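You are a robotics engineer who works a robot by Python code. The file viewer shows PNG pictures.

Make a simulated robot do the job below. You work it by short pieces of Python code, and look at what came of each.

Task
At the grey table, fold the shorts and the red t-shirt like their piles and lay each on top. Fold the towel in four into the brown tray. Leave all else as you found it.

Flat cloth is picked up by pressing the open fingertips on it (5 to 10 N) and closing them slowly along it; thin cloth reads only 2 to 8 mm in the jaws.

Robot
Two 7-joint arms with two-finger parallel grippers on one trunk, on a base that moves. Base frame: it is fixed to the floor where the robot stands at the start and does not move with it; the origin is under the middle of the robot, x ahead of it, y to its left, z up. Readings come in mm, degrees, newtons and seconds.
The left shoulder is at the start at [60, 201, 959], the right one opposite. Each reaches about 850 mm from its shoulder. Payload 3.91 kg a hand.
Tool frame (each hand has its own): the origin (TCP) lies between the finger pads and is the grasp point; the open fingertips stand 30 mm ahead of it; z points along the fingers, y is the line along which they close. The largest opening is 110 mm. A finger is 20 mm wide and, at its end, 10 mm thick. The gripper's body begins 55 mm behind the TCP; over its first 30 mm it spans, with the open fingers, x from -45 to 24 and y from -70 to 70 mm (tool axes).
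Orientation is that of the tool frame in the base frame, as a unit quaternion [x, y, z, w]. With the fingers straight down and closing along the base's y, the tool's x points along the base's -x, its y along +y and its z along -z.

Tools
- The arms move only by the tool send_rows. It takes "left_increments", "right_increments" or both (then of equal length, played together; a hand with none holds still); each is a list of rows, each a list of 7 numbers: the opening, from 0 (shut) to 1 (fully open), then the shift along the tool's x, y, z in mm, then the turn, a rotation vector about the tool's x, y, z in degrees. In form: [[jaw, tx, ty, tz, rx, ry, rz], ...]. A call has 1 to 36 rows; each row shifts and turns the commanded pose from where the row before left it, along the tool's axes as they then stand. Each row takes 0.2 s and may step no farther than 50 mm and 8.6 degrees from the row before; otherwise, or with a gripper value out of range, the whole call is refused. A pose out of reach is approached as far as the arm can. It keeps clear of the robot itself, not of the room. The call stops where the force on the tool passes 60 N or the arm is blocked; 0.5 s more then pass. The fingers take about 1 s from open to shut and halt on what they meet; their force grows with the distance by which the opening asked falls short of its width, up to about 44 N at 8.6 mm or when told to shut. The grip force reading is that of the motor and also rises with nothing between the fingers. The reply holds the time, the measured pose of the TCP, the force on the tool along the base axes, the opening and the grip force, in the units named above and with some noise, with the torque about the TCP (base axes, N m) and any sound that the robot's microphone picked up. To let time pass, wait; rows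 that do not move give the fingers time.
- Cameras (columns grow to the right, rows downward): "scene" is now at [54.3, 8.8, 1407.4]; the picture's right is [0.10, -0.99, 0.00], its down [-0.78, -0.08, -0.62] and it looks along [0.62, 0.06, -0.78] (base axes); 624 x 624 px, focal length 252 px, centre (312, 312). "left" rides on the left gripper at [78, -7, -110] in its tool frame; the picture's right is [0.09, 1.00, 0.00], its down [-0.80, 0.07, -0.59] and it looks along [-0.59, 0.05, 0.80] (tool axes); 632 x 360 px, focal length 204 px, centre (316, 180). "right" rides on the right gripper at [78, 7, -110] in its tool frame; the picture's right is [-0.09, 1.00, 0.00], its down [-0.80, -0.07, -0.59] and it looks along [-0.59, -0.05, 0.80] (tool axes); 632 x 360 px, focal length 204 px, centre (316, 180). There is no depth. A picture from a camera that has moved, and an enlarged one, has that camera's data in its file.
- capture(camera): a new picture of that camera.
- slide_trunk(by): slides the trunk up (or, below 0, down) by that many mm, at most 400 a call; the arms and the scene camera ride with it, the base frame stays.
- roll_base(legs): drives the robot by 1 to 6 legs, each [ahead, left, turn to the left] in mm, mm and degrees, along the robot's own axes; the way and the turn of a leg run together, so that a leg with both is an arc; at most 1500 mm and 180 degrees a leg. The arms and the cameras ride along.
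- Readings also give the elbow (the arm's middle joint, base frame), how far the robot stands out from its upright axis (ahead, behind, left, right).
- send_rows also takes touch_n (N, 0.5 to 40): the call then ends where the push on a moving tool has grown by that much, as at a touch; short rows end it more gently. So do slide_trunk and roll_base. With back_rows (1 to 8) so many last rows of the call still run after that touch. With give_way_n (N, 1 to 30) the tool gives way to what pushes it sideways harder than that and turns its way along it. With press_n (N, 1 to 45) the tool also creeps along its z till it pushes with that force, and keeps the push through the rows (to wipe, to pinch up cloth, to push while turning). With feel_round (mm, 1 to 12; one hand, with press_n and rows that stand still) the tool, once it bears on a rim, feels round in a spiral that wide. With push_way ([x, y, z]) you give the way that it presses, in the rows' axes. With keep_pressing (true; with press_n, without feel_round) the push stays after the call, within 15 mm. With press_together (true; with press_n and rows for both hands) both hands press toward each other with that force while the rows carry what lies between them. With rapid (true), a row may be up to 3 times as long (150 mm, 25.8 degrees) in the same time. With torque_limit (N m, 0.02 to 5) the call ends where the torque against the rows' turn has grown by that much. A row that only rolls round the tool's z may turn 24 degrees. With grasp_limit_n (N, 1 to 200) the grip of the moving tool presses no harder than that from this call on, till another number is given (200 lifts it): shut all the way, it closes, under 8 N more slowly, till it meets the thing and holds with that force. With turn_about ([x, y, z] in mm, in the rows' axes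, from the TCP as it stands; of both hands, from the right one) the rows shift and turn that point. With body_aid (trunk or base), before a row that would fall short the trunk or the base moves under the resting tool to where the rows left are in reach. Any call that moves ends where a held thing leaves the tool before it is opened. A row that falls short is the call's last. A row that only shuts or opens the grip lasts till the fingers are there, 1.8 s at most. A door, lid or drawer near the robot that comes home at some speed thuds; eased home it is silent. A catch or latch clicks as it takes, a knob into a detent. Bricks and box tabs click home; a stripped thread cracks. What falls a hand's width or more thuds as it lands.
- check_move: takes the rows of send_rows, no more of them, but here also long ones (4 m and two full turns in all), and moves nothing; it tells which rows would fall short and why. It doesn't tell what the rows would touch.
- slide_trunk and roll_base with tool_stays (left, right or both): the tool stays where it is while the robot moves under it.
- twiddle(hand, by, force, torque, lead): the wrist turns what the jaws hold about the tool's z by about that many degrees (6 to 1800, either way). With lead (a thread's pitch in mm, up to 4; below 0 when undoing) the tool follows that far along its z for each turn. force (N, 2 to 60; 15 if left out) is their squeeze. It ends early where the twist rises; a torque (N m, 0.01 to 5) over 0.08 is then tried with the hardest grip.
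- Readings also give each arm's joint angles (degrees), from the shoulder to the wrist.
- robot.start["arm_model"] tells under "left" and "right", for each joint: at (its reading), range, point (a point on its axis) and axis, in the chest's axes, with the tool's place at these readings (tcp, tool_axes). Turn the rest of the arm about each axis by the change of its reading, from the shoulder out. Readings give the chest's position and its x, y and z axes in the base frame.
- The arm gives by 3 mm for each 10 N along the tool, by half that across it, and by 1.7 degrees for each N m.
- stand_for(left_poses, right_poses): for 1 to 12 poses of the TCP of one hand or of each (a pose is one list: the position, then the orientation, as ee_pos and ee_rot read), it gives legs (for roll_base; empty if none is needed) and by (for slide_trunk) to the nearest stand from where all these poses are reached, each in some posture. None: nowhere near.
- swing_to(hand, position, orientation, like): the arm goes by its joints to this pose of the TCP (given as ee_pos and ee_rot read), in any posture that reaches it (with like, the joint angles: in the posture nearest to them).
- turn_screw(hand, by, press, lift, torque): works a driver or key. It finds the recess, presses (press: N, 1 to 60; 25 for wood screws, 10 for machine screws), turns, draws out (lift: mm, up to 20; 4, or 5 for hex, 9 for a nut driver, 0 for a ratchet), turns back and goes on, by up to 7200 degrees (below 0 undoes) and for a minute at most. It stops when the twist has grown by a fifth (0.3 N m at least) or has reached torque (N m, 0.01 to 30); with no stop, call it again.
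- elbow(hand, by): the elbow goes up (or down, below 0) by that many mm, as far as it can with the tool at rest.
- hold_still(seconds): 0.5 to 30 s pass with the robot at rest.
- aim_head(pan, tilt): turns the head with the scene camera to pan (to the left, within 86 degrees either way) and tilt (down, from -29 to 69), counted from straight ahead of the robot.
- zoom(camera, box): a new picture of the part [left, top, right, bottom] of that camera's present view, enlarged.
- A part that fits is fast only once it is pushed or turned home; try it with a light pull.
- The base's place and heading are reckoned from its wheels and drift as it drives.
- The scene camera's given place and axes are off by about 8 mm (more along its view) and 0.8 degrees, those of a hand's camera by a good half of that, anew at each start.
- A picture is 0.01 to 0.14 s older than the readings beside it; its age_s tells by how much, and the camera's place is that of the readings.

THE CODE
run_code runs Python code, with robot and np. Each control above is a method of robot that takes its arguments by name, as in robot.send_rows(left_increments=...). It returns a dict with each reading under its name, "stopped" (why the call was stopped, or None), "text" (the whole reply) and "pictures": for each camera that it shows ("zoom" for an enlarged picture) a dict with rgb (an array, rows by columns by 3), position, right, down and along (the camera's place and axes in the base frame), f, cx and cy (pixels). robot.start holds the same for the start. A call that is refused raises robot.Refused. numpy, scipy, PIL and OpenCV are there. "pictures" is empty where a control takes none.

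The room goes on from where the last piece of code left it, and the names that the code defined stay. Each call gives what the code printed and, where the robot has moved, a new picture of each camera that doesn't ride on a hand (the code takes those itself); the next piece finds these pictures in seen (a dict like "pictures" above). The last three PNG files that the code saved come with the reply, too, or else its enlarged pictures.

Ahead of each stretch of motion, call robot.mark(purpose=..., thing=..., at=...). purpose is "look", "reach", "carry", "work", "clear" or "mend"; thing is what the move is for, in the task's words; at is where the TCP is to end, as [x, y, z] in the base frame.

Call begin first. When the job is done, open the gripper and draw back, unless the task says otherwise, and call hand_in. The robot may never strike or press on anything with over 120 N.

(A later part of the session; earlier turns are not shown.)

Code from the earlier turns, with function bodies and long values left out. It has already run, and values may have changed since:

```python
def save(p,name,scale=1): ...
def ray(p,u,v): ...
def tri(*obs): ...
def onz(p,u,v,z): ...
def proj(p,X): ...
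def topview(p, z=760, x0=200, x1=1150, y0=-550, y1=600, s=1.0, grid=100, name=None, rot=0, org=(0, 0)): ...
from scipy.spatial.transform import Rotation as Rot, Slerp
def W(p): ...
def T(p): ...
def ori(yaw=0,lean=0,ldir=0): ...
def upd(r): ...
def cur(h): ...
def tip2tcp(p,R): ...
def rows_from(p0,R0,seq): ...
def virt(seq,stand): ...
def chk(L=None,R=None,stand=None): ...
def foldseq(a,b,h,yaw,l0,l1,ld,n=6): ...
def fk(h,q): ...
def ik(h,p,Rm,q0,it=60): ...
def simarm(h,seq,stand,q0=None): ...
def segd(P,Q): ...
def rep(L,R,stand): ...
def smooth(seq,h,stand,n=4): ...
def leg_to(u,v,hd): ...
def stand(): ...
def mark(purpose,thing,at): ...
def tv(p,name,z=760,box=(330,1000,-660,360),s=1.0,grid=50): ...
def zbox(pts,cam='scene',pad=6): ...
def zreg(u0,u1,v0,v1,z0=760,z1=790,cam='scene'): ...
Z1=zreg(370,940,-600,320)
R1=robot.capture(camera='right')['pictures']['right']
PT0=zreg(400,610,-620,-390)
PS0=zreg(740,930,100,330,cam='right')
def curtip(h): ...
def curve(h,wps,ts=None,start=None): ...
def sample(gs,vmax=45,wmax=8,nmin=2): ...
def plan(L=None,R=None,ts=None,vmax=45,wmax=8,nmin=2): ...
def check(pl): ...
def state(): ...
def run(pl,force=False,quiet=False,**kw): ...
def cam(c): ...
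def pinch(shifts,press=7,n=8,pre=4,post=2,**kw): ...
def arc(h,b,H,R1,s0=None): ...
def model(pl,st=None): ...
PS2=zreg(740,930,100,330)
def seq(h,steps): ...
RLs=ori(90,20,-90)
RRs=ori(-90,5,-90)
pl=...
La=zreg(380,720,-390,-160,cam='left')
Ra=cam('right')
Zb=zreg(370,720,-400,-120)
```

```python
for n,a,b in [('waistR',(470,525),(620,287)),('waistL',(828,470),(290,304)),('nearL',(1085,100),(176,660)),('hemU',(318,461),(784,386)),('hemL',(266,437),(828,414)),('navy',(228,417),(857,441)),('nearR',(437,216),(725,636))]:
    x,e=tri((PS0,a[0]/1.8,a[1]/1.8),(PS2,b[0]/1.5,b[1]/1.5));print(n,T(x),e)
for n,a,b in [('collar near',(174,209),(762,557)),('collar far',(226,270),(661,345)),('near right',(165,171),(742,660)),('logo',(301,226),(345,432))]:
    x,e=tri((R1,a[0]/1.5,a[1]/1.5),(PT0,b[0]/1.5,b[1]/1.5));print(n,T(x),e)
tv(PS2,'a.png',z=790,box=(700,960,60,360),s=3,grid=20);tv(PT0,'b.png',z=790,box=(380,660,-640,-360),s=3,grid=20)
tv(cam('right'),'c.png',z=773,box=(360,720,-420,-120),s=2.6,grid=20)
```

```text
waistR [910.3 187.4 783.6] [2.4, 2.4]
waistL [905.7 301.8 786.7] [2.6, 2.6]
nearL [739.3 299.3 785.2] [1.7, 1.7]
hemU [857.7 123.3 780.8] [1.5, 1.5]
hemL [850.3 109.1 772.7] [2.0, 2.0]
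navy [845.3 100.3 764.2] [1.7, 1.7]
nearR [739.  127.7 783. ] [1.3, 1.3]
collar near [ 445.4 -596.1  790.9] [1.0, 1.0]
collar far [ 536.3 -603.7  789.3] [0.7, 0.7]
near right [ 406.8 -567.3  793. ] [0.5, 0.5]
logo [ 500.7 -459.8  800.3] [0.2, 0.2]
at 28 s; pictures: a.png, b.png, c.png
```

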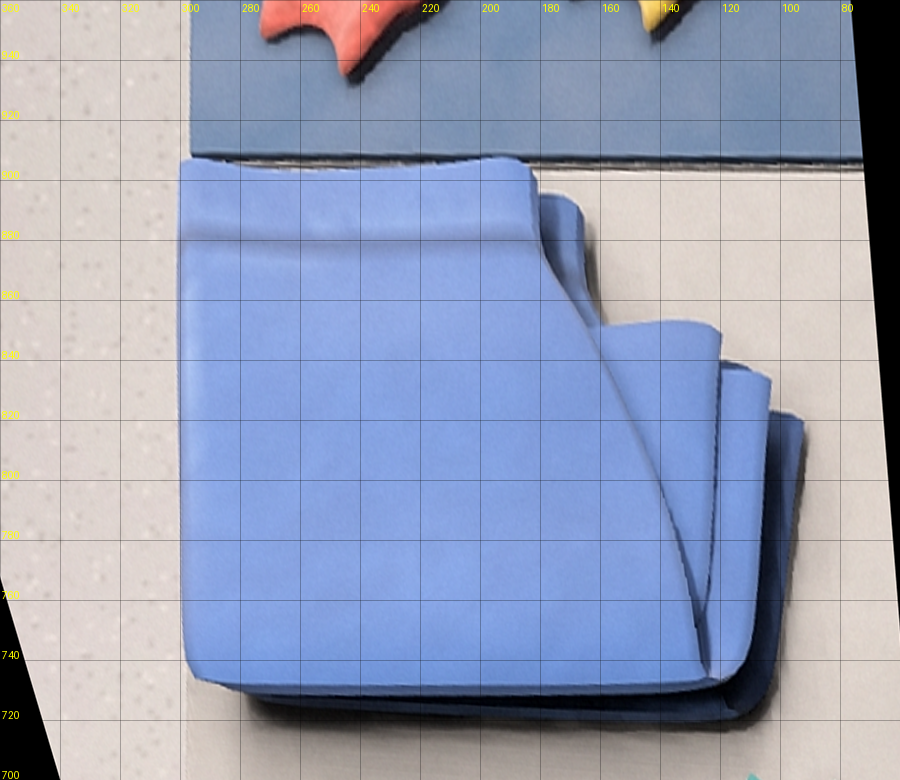

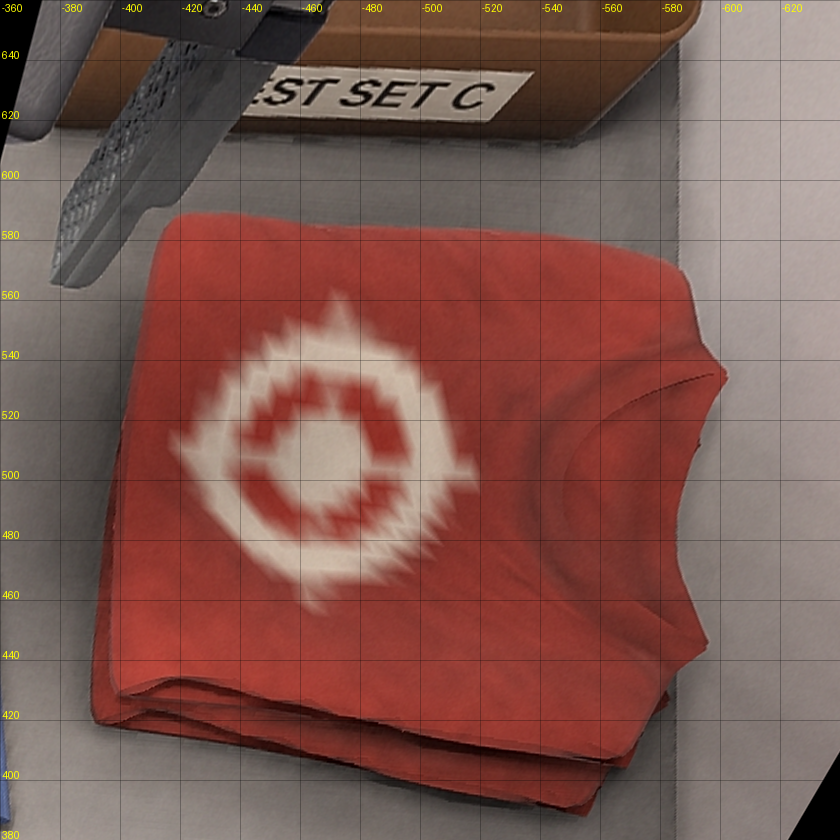

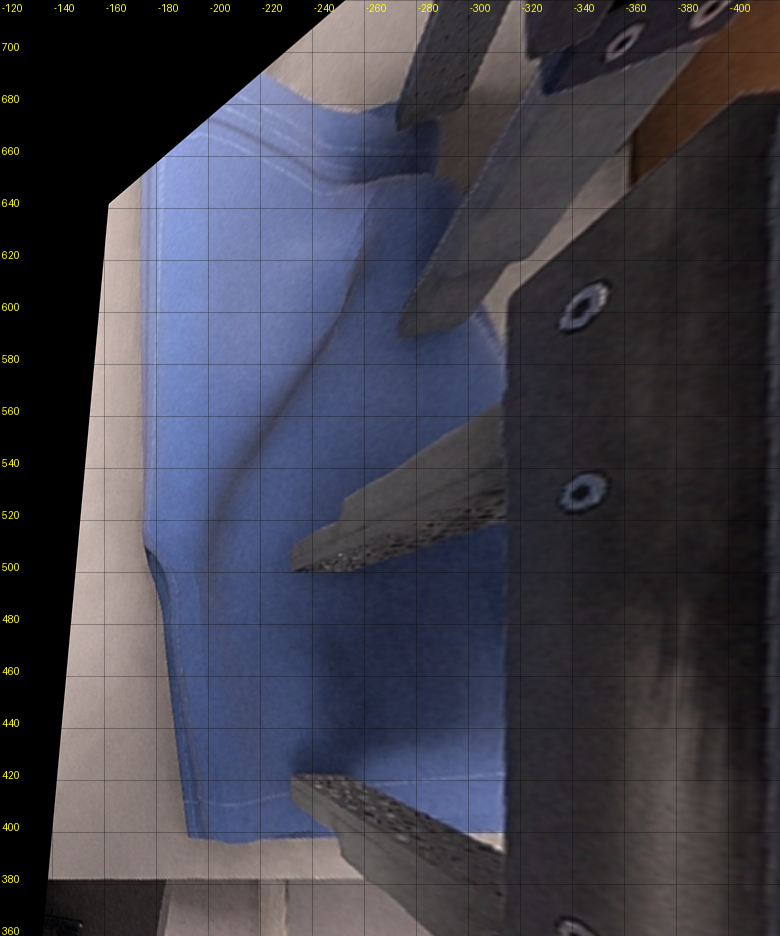

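```python
R0_=ori(0)
pl=plan(L=[((636,-275,815),ori(75,12,-90),66),((638,-252,812),ori(10),66),((639,-250,786),R0_,66)],
        R=[((460,-250,840),ori(-80),70),((455,-350,920),ori(-25,10,90),70),((455,-375,935),ori(-15,15,90),70)],ts=[.25,.8,1],vmax=40)
print(len(pl['left']),check(pl));model(pl)
mark('reach','the shorts',(639,-250,816))
run(pl)
La=cam('left');save(La,'a.png',1.5);tv(La,'b.png',z=773,box=(500,740,-360,-140),s=3,grid=20);Zb=zreg(370,720,-400,-120);save(Zb,'c.png',1.5)
```

```text
13 every row is in reach
left ikerr 0 min elbow v -58 min wrist v -252 q end [-33.   63.3  -8.7  63.3 -10.9  63.9  44. ]
right ikerr 0 min elbow v -421 min wrist v -436 q end [-10.8   8.3 -11.5 104.4  -3.9  70.1   6.3]
["left joints allow a turn about the tool's z of: [240.0, -160.0]", "right joints allow a turn about the tool's z of: [170.0, -180.0]"]
left tip [ 639.2 -249.9  786.7] dir [0.0, -0.0, -1.0] w 66.7 gf 0.1 F [ 0.3 -0.1  0.1] elbow [ 435.8  -55.1 1162. ] q [-33.1, 62.3, -8.9, 64.5, -10.9, 63.2, 43.7]
right tip [ 455.2 -375.4  935.6] dir [0.0, 0.25, -0.97] w 70.2 gf 0.1 F [-0.2  0.1  0.1] elbow [ 161.9 -421.6 1277. ] q [-12.2, 7.8, -12.2, 104.8, -4.1, 70.0, 7.1]
t 30.8 stand [113.8, -98.9, -9.9, 0.0]
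at 31 s; pictures: scene, a.png, b.png, c.png
```

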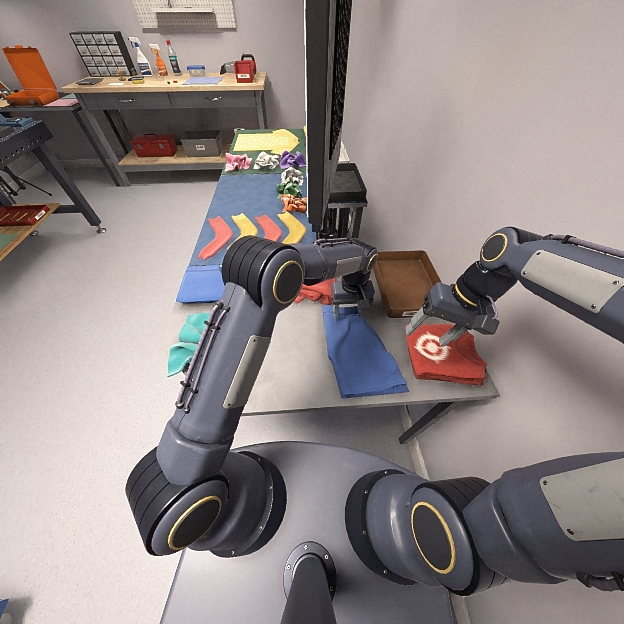

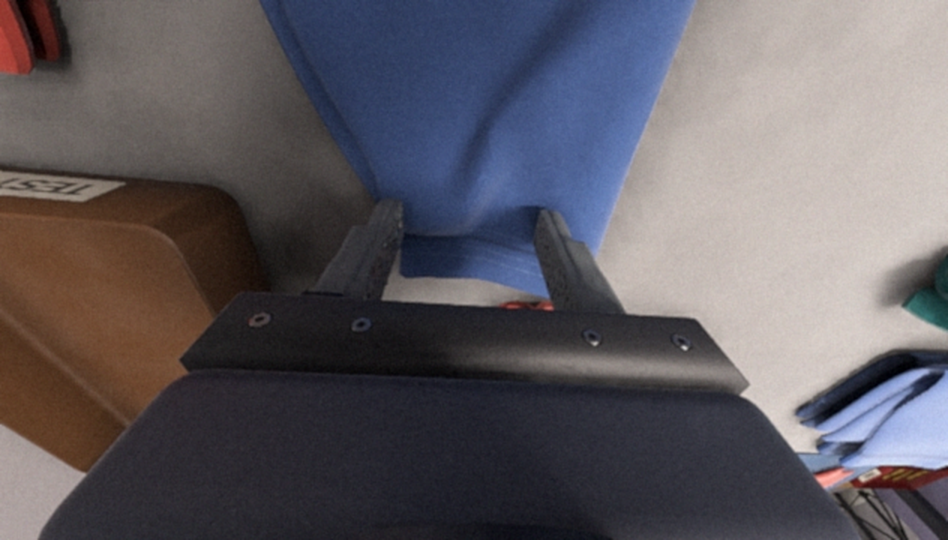

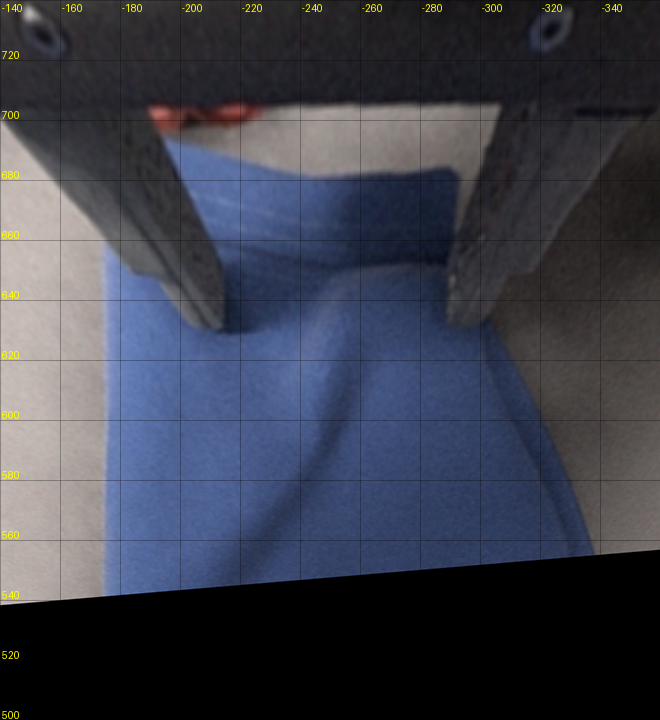

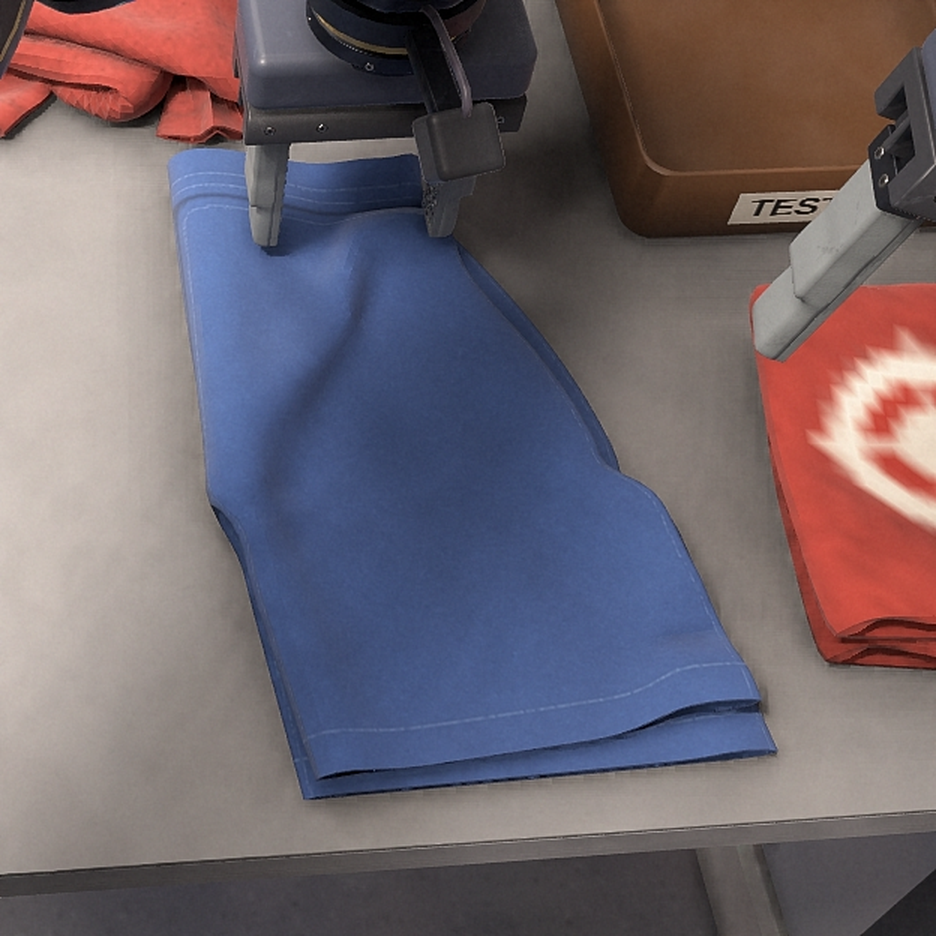

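```python
R9=ori(90)
pl=plan(L=[((638,-249,797),ori(20),68),((637,-248,795),ori(80),68),((637,-248,778),R9,68)],ts=[.2,.8,1],vmax=20,wmax=8.2)
mark('reach','the shorts',(637,-248,798))
run(pl,quiet=True)
r=run(plan(L=[((637,-248,758),R9,68)],vmax=5),touch_n=4)
save(cam('left'),'a.png',1.5)
```

```text
["left joints allow a turn about the tool's z of: [330.0, -70.0]"]
STOPPED stopped in row 5 (left hand): the force on the tool changed by as much as was asked; the commanded pose now lies on the row's line, as far along as the tool got
["left joints allow a turn about the tool's z of: [330.0, -70.0]", "stopped in row 5 (left hand): the force on the tool changed by as much as was asked; the commanded pose now lies on the row's line, as far along as the tool got"]
left tip [ 637.6 -248.2  766.8] dir [0.0, 0.0, -1.0] w 66.7 gf 0.3 F [ 0.5 -0.2  2.4] elbow [ 406.3 -100.4 1156. ] q [-42.2, 66.8, -28.2, 65.7, 9.0, 60.5, 122.9]
right tip [ 455.1 -375.3  935.3] dir [-0.0, 0.25, -0.97] w 70.2 gf 0.1 F [0.1 0.3 0.3] elbow [ 162.8 -422.  1277. ] q [-12.2, 7.9, -12.2, 104.8, -4.2, 70.0, 7.2]
t 35.2 stand [113.8, -98.9, -9.9, 0.0]
at 35 s; pictures: scene, a.png
```

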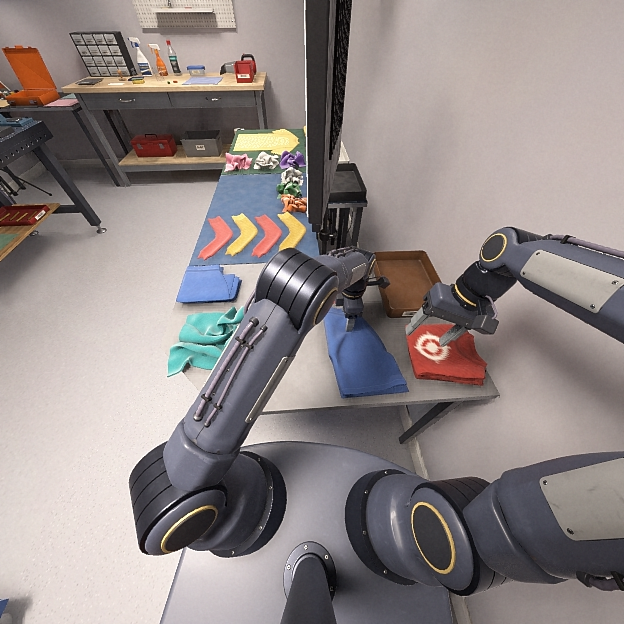

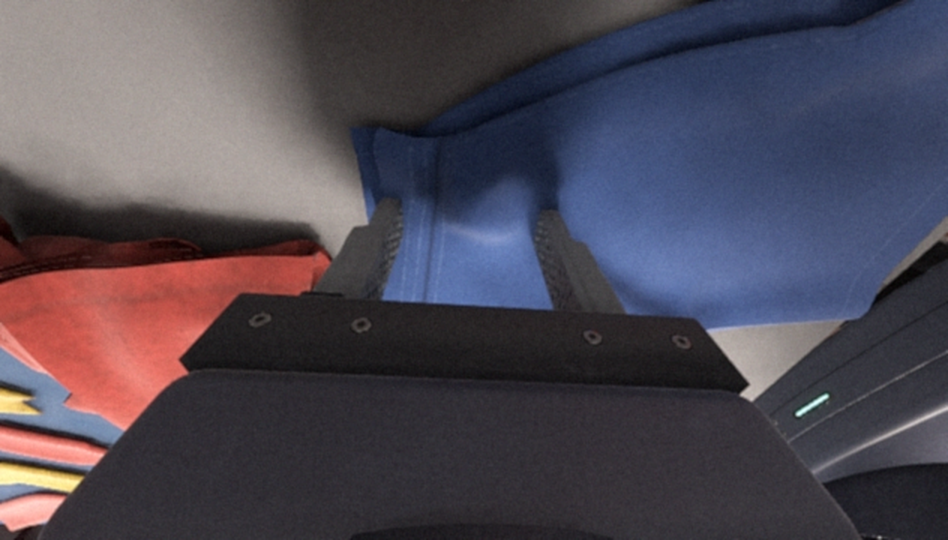

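```python
mark('work','the shorts',(630,-248,796))
r=pinch({'left':(-8,0,0)},press=8,n=11,pre=3,post=2)
save(cam('left'),'a.png',1.5);save(zreg(560,720,-340,-150),'b.png',1.5);save(zreg(560,720,-340,-150,cam='right'),'c.png',1.5)
```

```text
["left joints allow a turn about the tool's z of: [330.0, -70.0]"]
left tip [ 631.3 -248.1  766.3] dir [0.0, 0.0, -1.0] w 8.1 gf 11.9 F [ 2.2 -0.3  7.9] elbow [ 402.7 -101.2 1159. ] q [-42.9, 66.2, -28.1, 67.3, 8.9, 59.6, 122.8]
right tip [ 455.  -375.2  935.4] dir [-0.0, 0.25, -0.97] w 70.2 gf 0.1 F [0.3 0.3 0.1] elbow [ 162.8 -422.  1277. ] q [-12.2, 7.9, -12.2, 104.8, -4.2, 70.0, 7.2]
t 45.4 stand [113.8, -98.9, -9.9, 0.0]
at 45 s; pictures: scene, a.png, b.png, c.png
```

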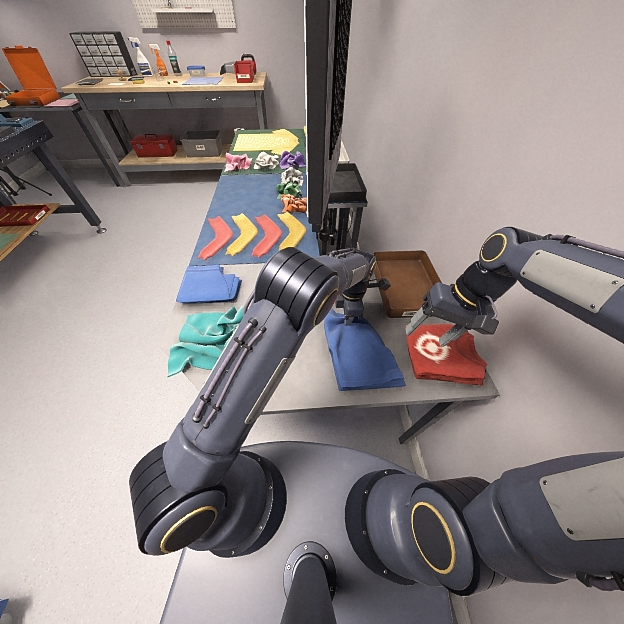

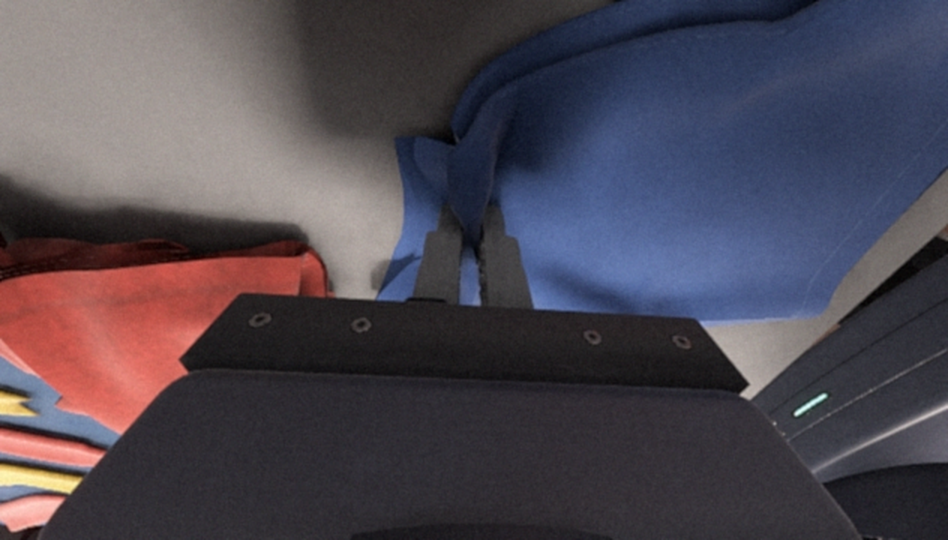

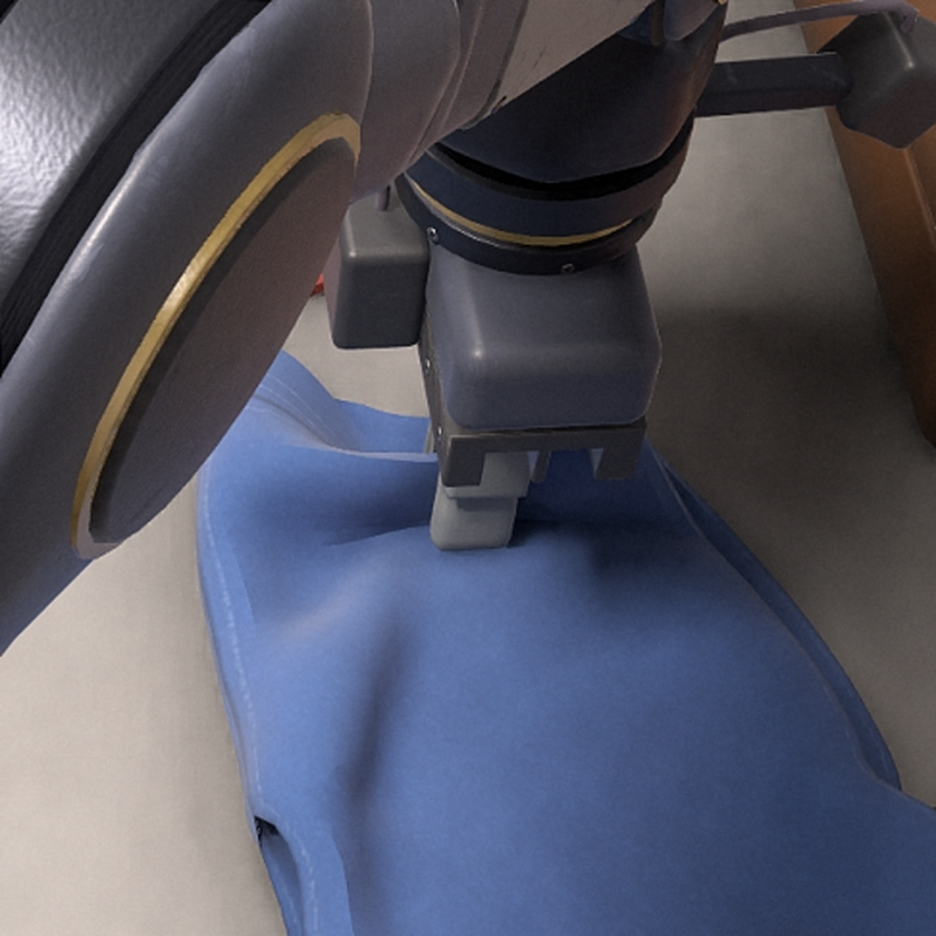

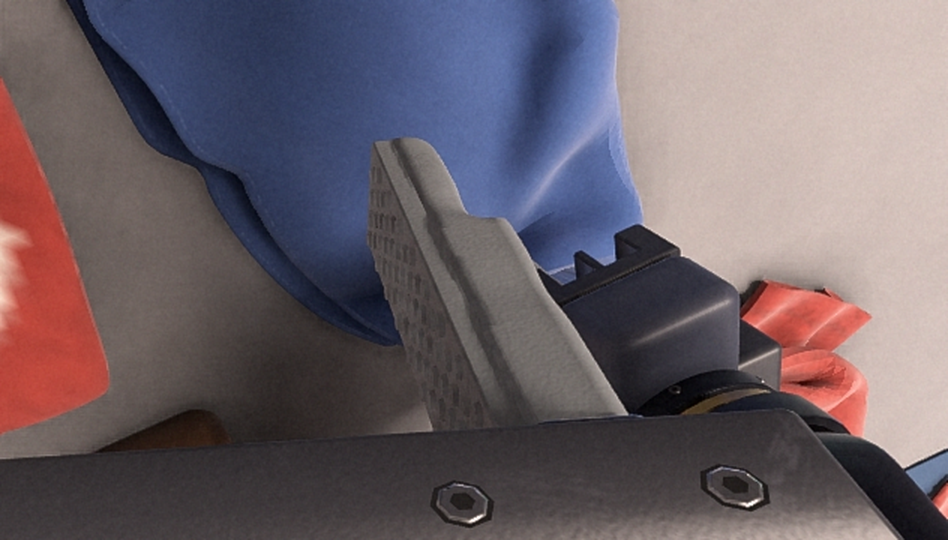

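```python
pl=plan(L=[((625,-248,820),ori(90,3,0),0),((600,-240,940),ori(90,15,0),0),((625,-190,1025),ori(90,25,0),0)],vmax=30)
print(len(pl['left']),check(pl));model(pl)
mark('carry','the shorts',(612,-190,1052))
run(pl)
save(cam('left'),'a.png',1.5);save(zreg(480,700,-340,-80,z0=780,z1=1040),'b.png',1.5);save(cam('right'),'c.png',1.5)
```

```text
11 every row is in reach
left ikerr 0 min elbow v -98 min wrist v -249 q end [-66.3  37.9 -43.9  77.3  -8.3  63.3 129.9]
["left joints allow a turn about the tool's z of: [330.0, -80.0]"]
left tip [ 623.9 -188.7 1021.1] dir [0.42, -0.01, -0.91] w 7.8 gf 11.4 F [ 0.5 -0.3 -1.1] elbow [ 270.3   -8.8 1276. ] q [-66.6, 37.0, -44.3, 78.8, -8.3, 62.5, 129.8]
right tip [ 455.2 -375.1  935.4] dir [-0.0, 0.25, -0.97] w 70.2 gf 0.1 F [ 0.2 -0.1  0.2] elbow [ 162.8 -422.  1277. ] q [-12.2, 8.0, -12.2, 104.7, -4.2, 70.0, 7.2]
t 48.2 stand [113.8, -98.9, -9.9, 0.0]
at 51 s; pictures: scene, a.png, b.png, c.png
```

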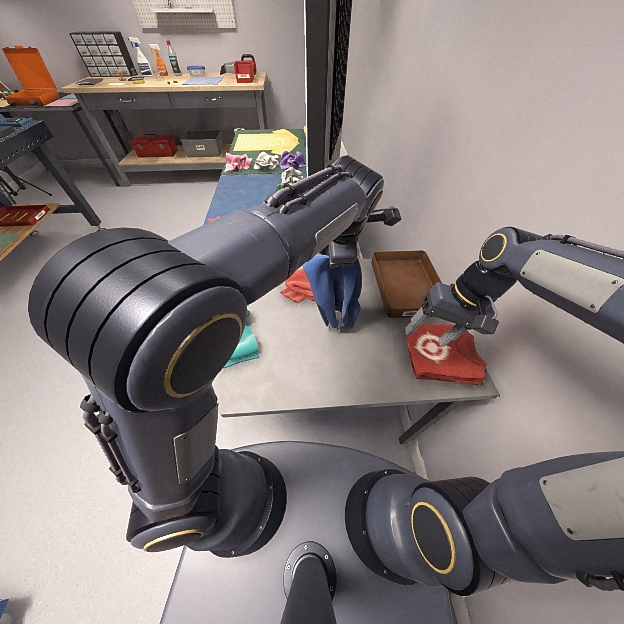

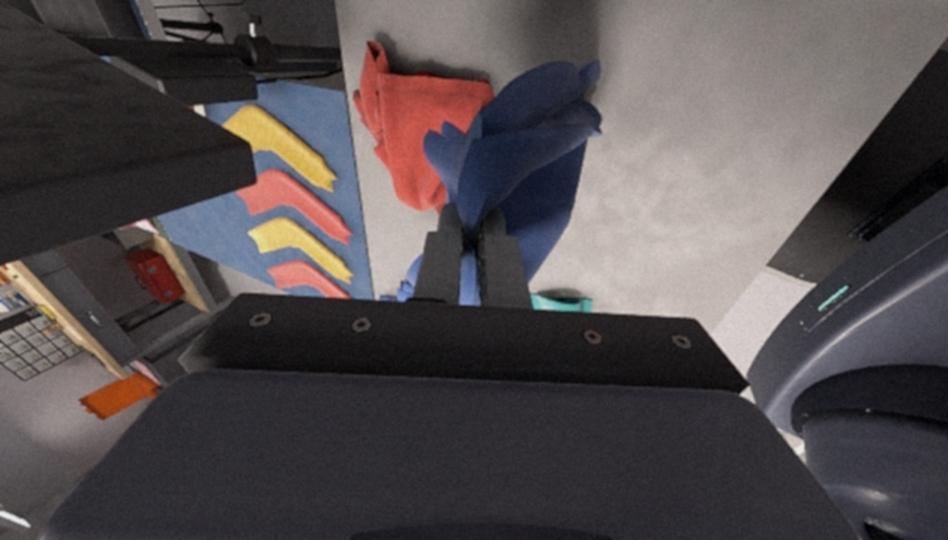

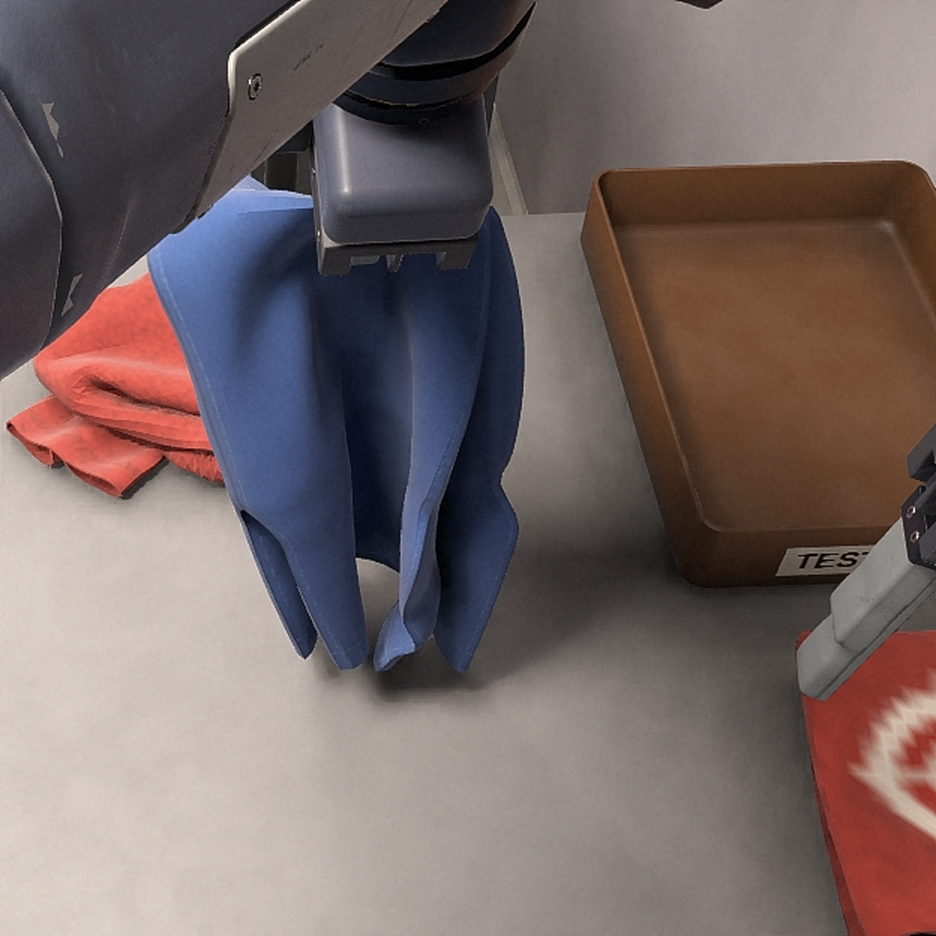

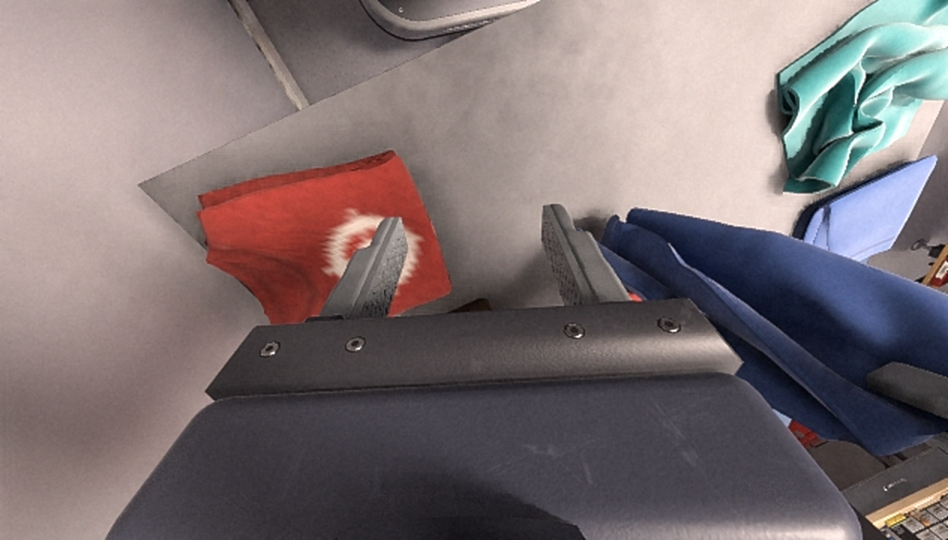

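```python
Lm=cam('left');Sm=cam('scene')
x,e=tri((Lm,253/1.5,165/1.5),(Z1,470/1.5,198/1.5));print('monitor corner',T(x),e)
pl=plan(L=[((420,-185,1015),ori(90,25,0),0),((410,-185,965),ori(90,22,0),0),((470,-185,895),ori(90,15,0),0),((570,-185,805),ori(90,3,0),0),((604,-185,773),ori(90),0)],vmax=30)
print(len(pl['left']),check(pl));model(pl)
mark('mend','the shorts',(604,-185,803))
run(pl)
save(cam('left'),'a.png',1.5);save(zreg(370,720,-340,-80),'b.png',1.5);save(cam('right'),'c.png',1.5)
```

```text
monitor corner [ 856.2 -163.   977.6] [1.9, 1.9]
19 every row is in reach
left ikerr 0 min elbow v -62 min wrist v -187 q end [-42.8  56.8 -28.3  83.3   6.7  52.3 119.9]
["left joints allow a turn about the tool's z of: [330.0, -80.0]"]
left tip [ 605.3 -184.5  771.7] dir [0.0, 0.0, -1.0] w 7.8 gf 10.6 F [-0.4  0.1  0.8] elbow [ 390.1  -62.  1200. ] q [-42.6, 56.4, -28.3, 83.8, 6.2, 52.1, 120.3]
right tip [ 455.2 -375.1  935.3] dir [-0.0, 0.25, -0.97] w 70.2 gf 0.0 F [0.4 0.6 0.1] elbow [ 161.9 -421.6 1277. ] q [-12.2, 7.9, -12.1, 104.8, -4.2, 70.0, 7.2]
t 59.0 stand [113.8, -98.9, -9.9, 0.0]
at 59 s; pictures: scene, a.png, b.png, c.png
```

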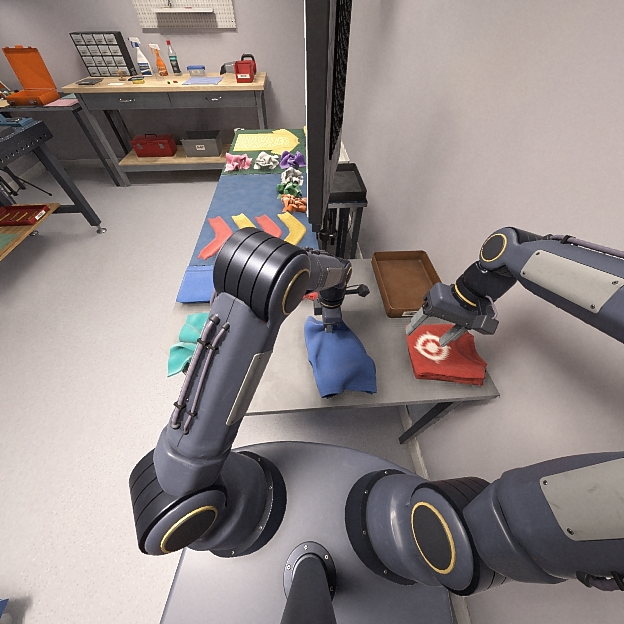

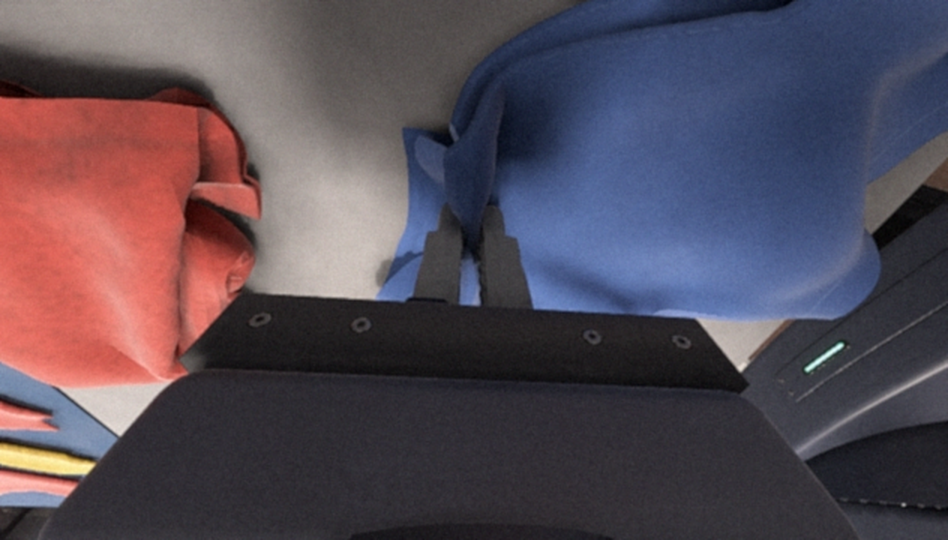

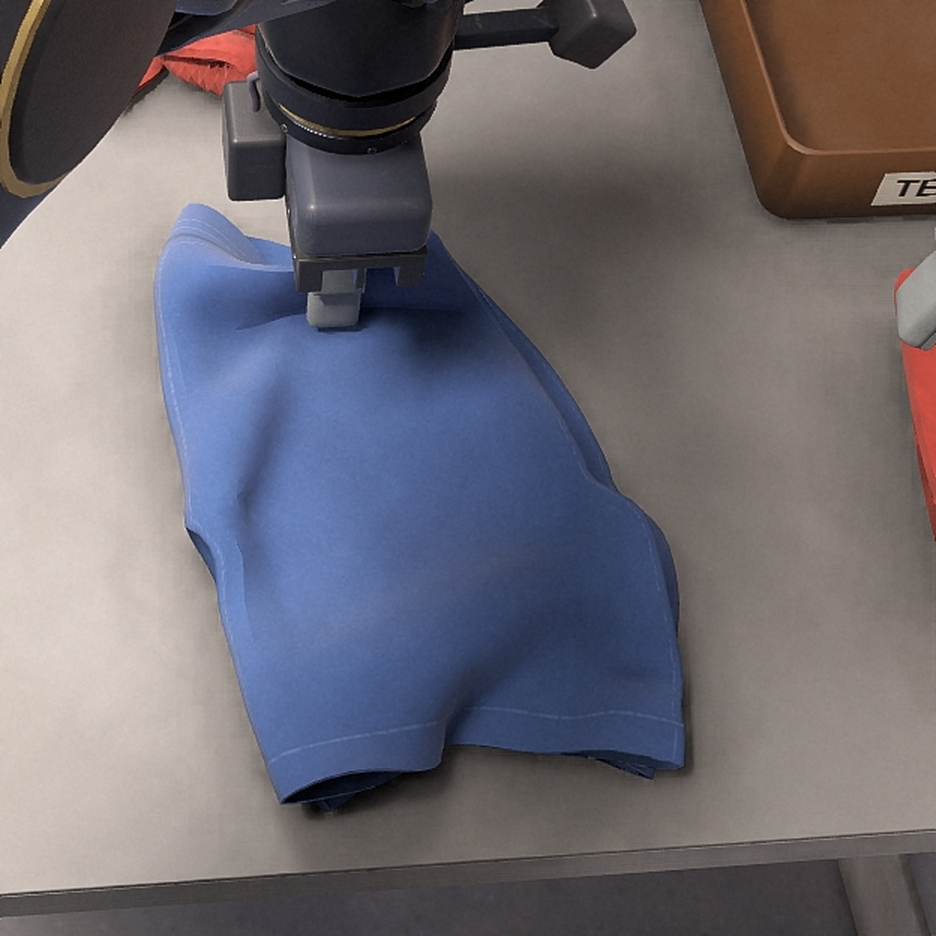

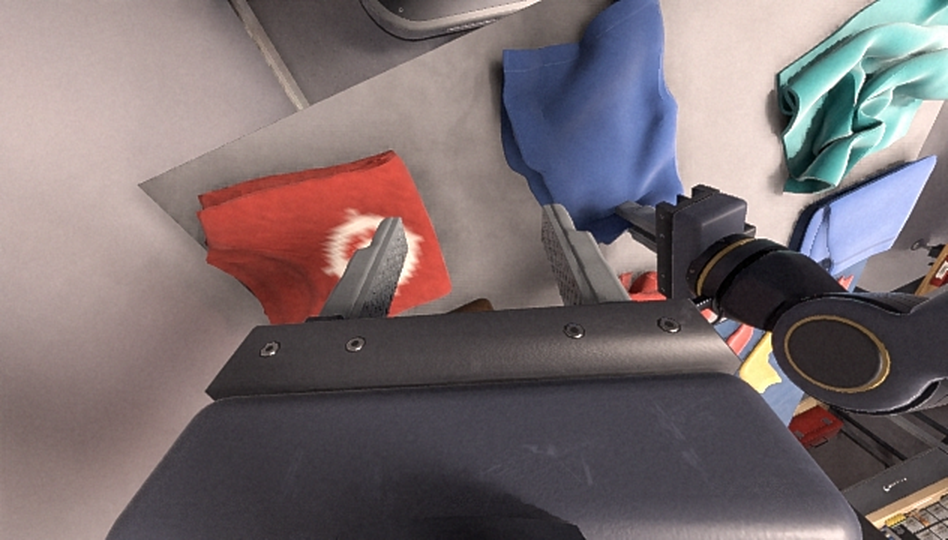

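```python
st=[((8,0,-3),None,0),((4,0,-2.5),None,0)]+[((4.2,0,0),None,8+7.5*k) for k in range(1,9)]+[((1,0,0),None,68),((0,0,0),None,68),((0,0,8),None,68),((-5,3,20),None,68),((-10,8,25),None,68)]
pl={'left':seq('left',st)}
mark('clear','the shorts',(637,-174,850))
run(pl)
save(cam('left'),'a.png',1.5);Zb=zreg(370,720,-340,-80);save(Zb,'b.png',1.5);tv(Zb,'c.png',z=773,box=(360,740,-360,-60),s=2.5,grid=20)
```

```text
["left joints allow a turn about the tool's z of: [330.0, -80.0]"]
left tip [ 636.4 -173.5  819.4] dir [0.0, 0.0, -1.0] w 67.6 gf 0.1 F [ 0.5 -0.2 -0.2] elbow [ 393.2  -46.  1207. ] q [-40.6, 53.9, -29.4, 76.5, 5.1, 60.9, 118.2]
right tip [ 455.2 -375.1  935.3] dir [-0.0, 0.25, -0.97] w 70.2 gf 0.2 F [0.3 0.3 0.5] elbow [ 162.8 -422.  1277. ] q [-12.2, 7.9, -12.2, 104.8, -4.2, 70.0, 7.2]
t 62.7 stand [113.8, -98.9, -9.9, 0.0]
at 63 s; pictures: scene, a.png, b.png, c.png
```

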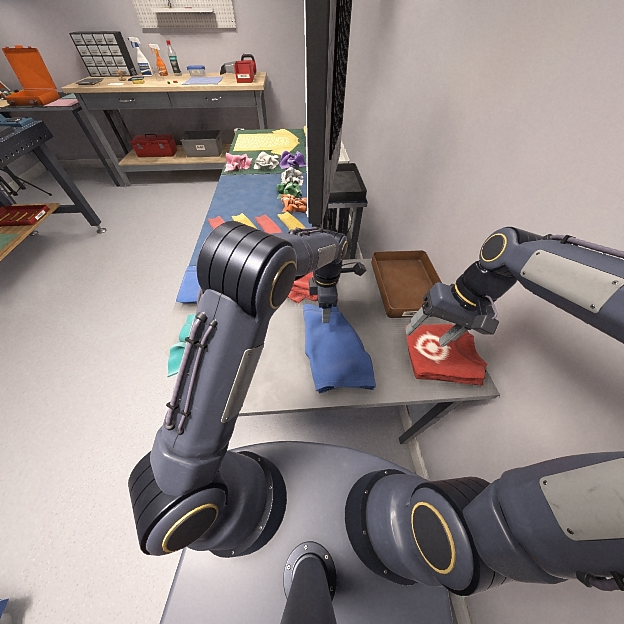

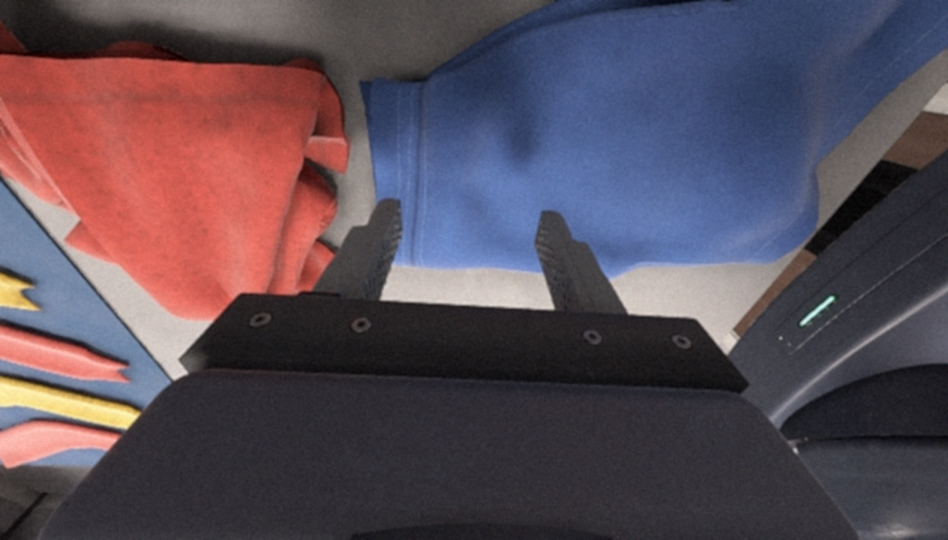

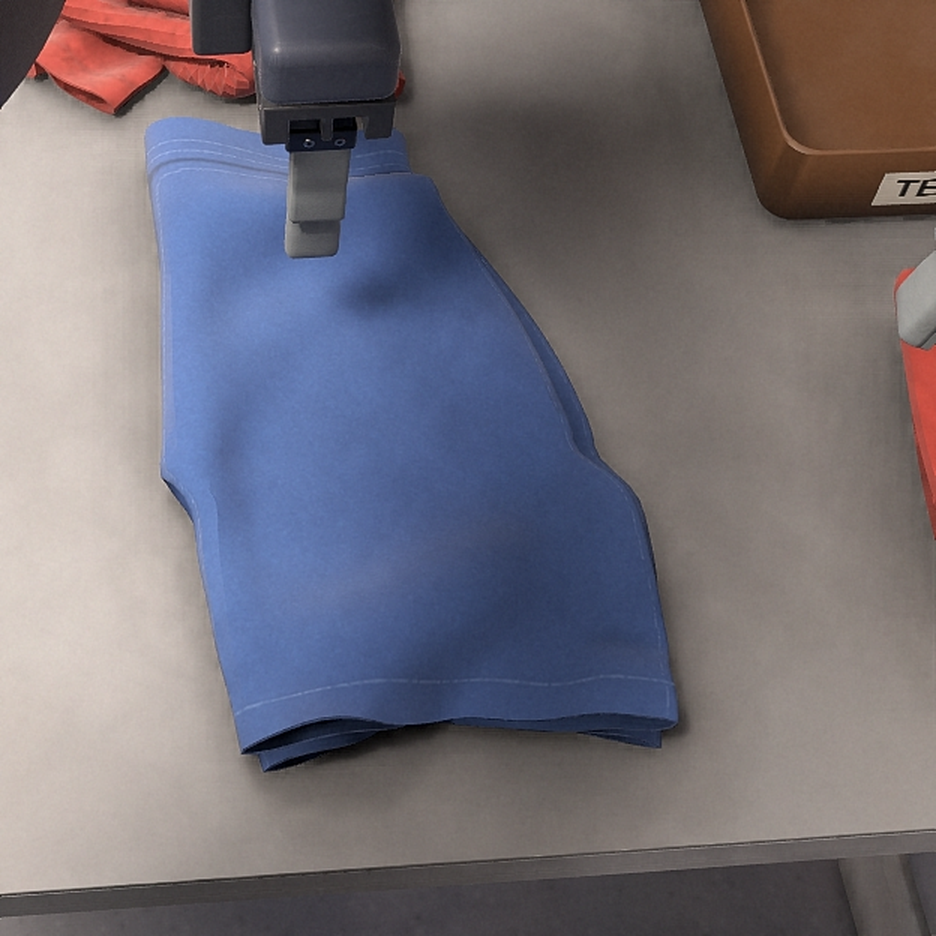

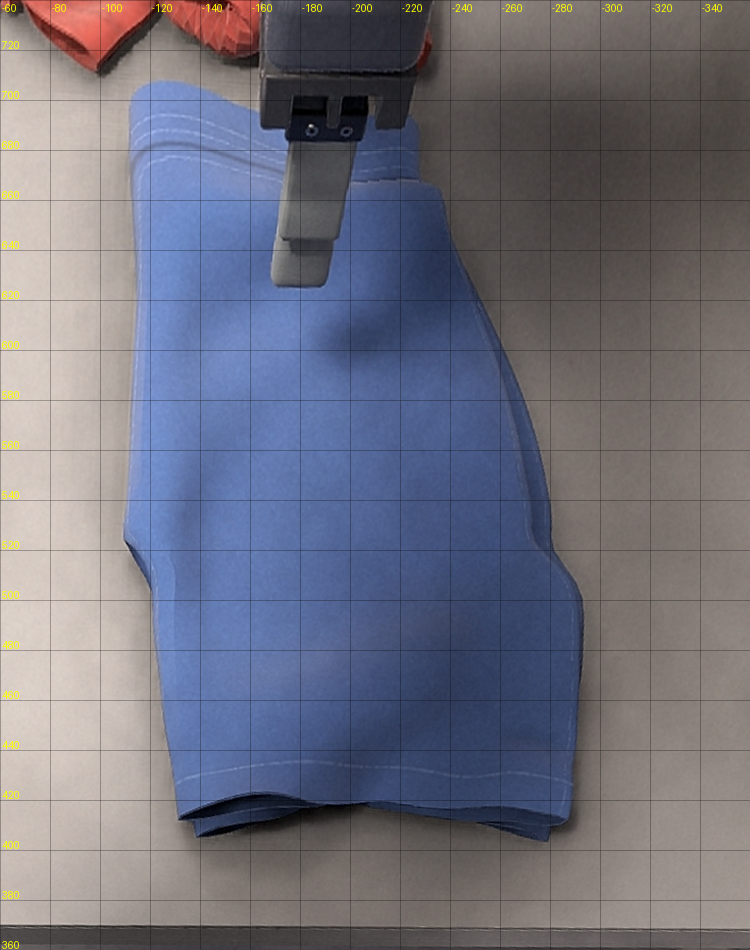

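```python
def ori2(yaw,side,fwd):
    """lean 'side' deg toward +v first, then the whole turned so the fingers go forward (+u) by fwd"""
    return Rot.from_rotvec([0,-np.radians(fwd),0])*ori(yaw,side,90)
print(ori2(90,20,40).apply([0,0,1]))
RLa=ori2(90,-18,0);RRa=ori2(90,18,0)
pl=plan(L=[((545,-140,820),RLa,62),((526,-137,786),RLa,62)],R=[((515,-265,850),ori2(80,18,0),62),((526,-250,786),RRa,62)],ts=[.8,1],vmax=40)
print(len(pl['left']),check(pl));model(pl)
# test the laying on the pile from a stand further left
Ls=[(tip2tcp(p,R),R,0) for p,R in[((560,150,960),ori2(90,-18,20)),((930,278,940),ori2(90,-18,40)),((770,278,803),ori2(90,-18,38))]]
Rs_=[(tip2tcp(p,R),R,0) for p,R in[((560,37,960),ori2(90,18,20)),((930,165,940),ori2(90,18,40)),((770,165,803),ori2(90,18,38))]]
for s in[(135,120,3,0),(135,150,0,0),(145,100,5,0)]: rep(Ls,Rs_,s)
mark('reach','the shorts',(526,-128,797))
run(pl,quiet=True)
r=run(plan(L=[((526,-137,762),RLa,62)],R=[((526,-250,762),RRa,62)],vmax=5),touch_n=4)
save(cam('left'),'a.png',1.5);save(cam('right'),'b.png',1.5)
```

```text
[ 0.6  0.3 -0.7]
15 every row is in reach
left ikerr 0 min elbow v -42 min wrist v -169 q end [-33.   36.2 -19.6 113.2  16.3  31.1 102.7]
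right ikerr 0 min elbow v -419 min wrist v -428 q end [ -4.7  36.1   6.5 105.7  -8.3  42.2 -82.8]
(135, 120, 3, 0) err 0 gap [175, 175, 175] elbow v -186 q4 32 114 q6 50 q7 111
(135, 150, 0, 0) err 0 gap [175, 175, 175] elbow v -160 q4 29 113 q6 47 q7 116
(145, 100, 5, 0) err 0 gap [175, 175, 175] elbow v -205 q4 34 117 q6 50 q7 108
["left joints allow a turn about the tool's z of: [340.0, -110.0]", "right joints allow a turn about the tool's z of: [310.0, -130.0]"]
STOPPED stopped in row 6 (right hand): the force on the tool changed by as much as was asked; the commanded pose now lies on the row's line, as far along as the tool got
["left joints allow a turn about the tool's z of: [340.0, -110.0]", "right joints allow a turn about the tool's z of: [310.0, -130.0]", "stopped in row 6 (right hand): the force on the tool changed by as much as was asked; the commanded pose now lies on the row's line, as far along as the tool got"]
left tip [ 526.2 -136.7  768.1] dir [-0.0, -0.31, -0.95] w 61.8 gf 0.1 F [0.4 0.  1.8] elbow [ 380.1   47.2 1246. ] q [-30.9, 38.0, -18.5, 114.0, 17.9, 28.2, 100.0]
right tip [ 526.2 -250.1  768.1] dir [-0.0, 0.31, -0.95] w 62.1 gf 0.0 F [-0.2  0.2  2.5] elbow [ 328.3 -424.2 1213. ] q [-3.5, 38.2, 7.6, 106.3, -10.0, 39.5, -81.9]
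t 68.0 stand [113.8, -98.9, -9.9, -0.1]
at 68 s; pictures: scene, a.png, b.png
```

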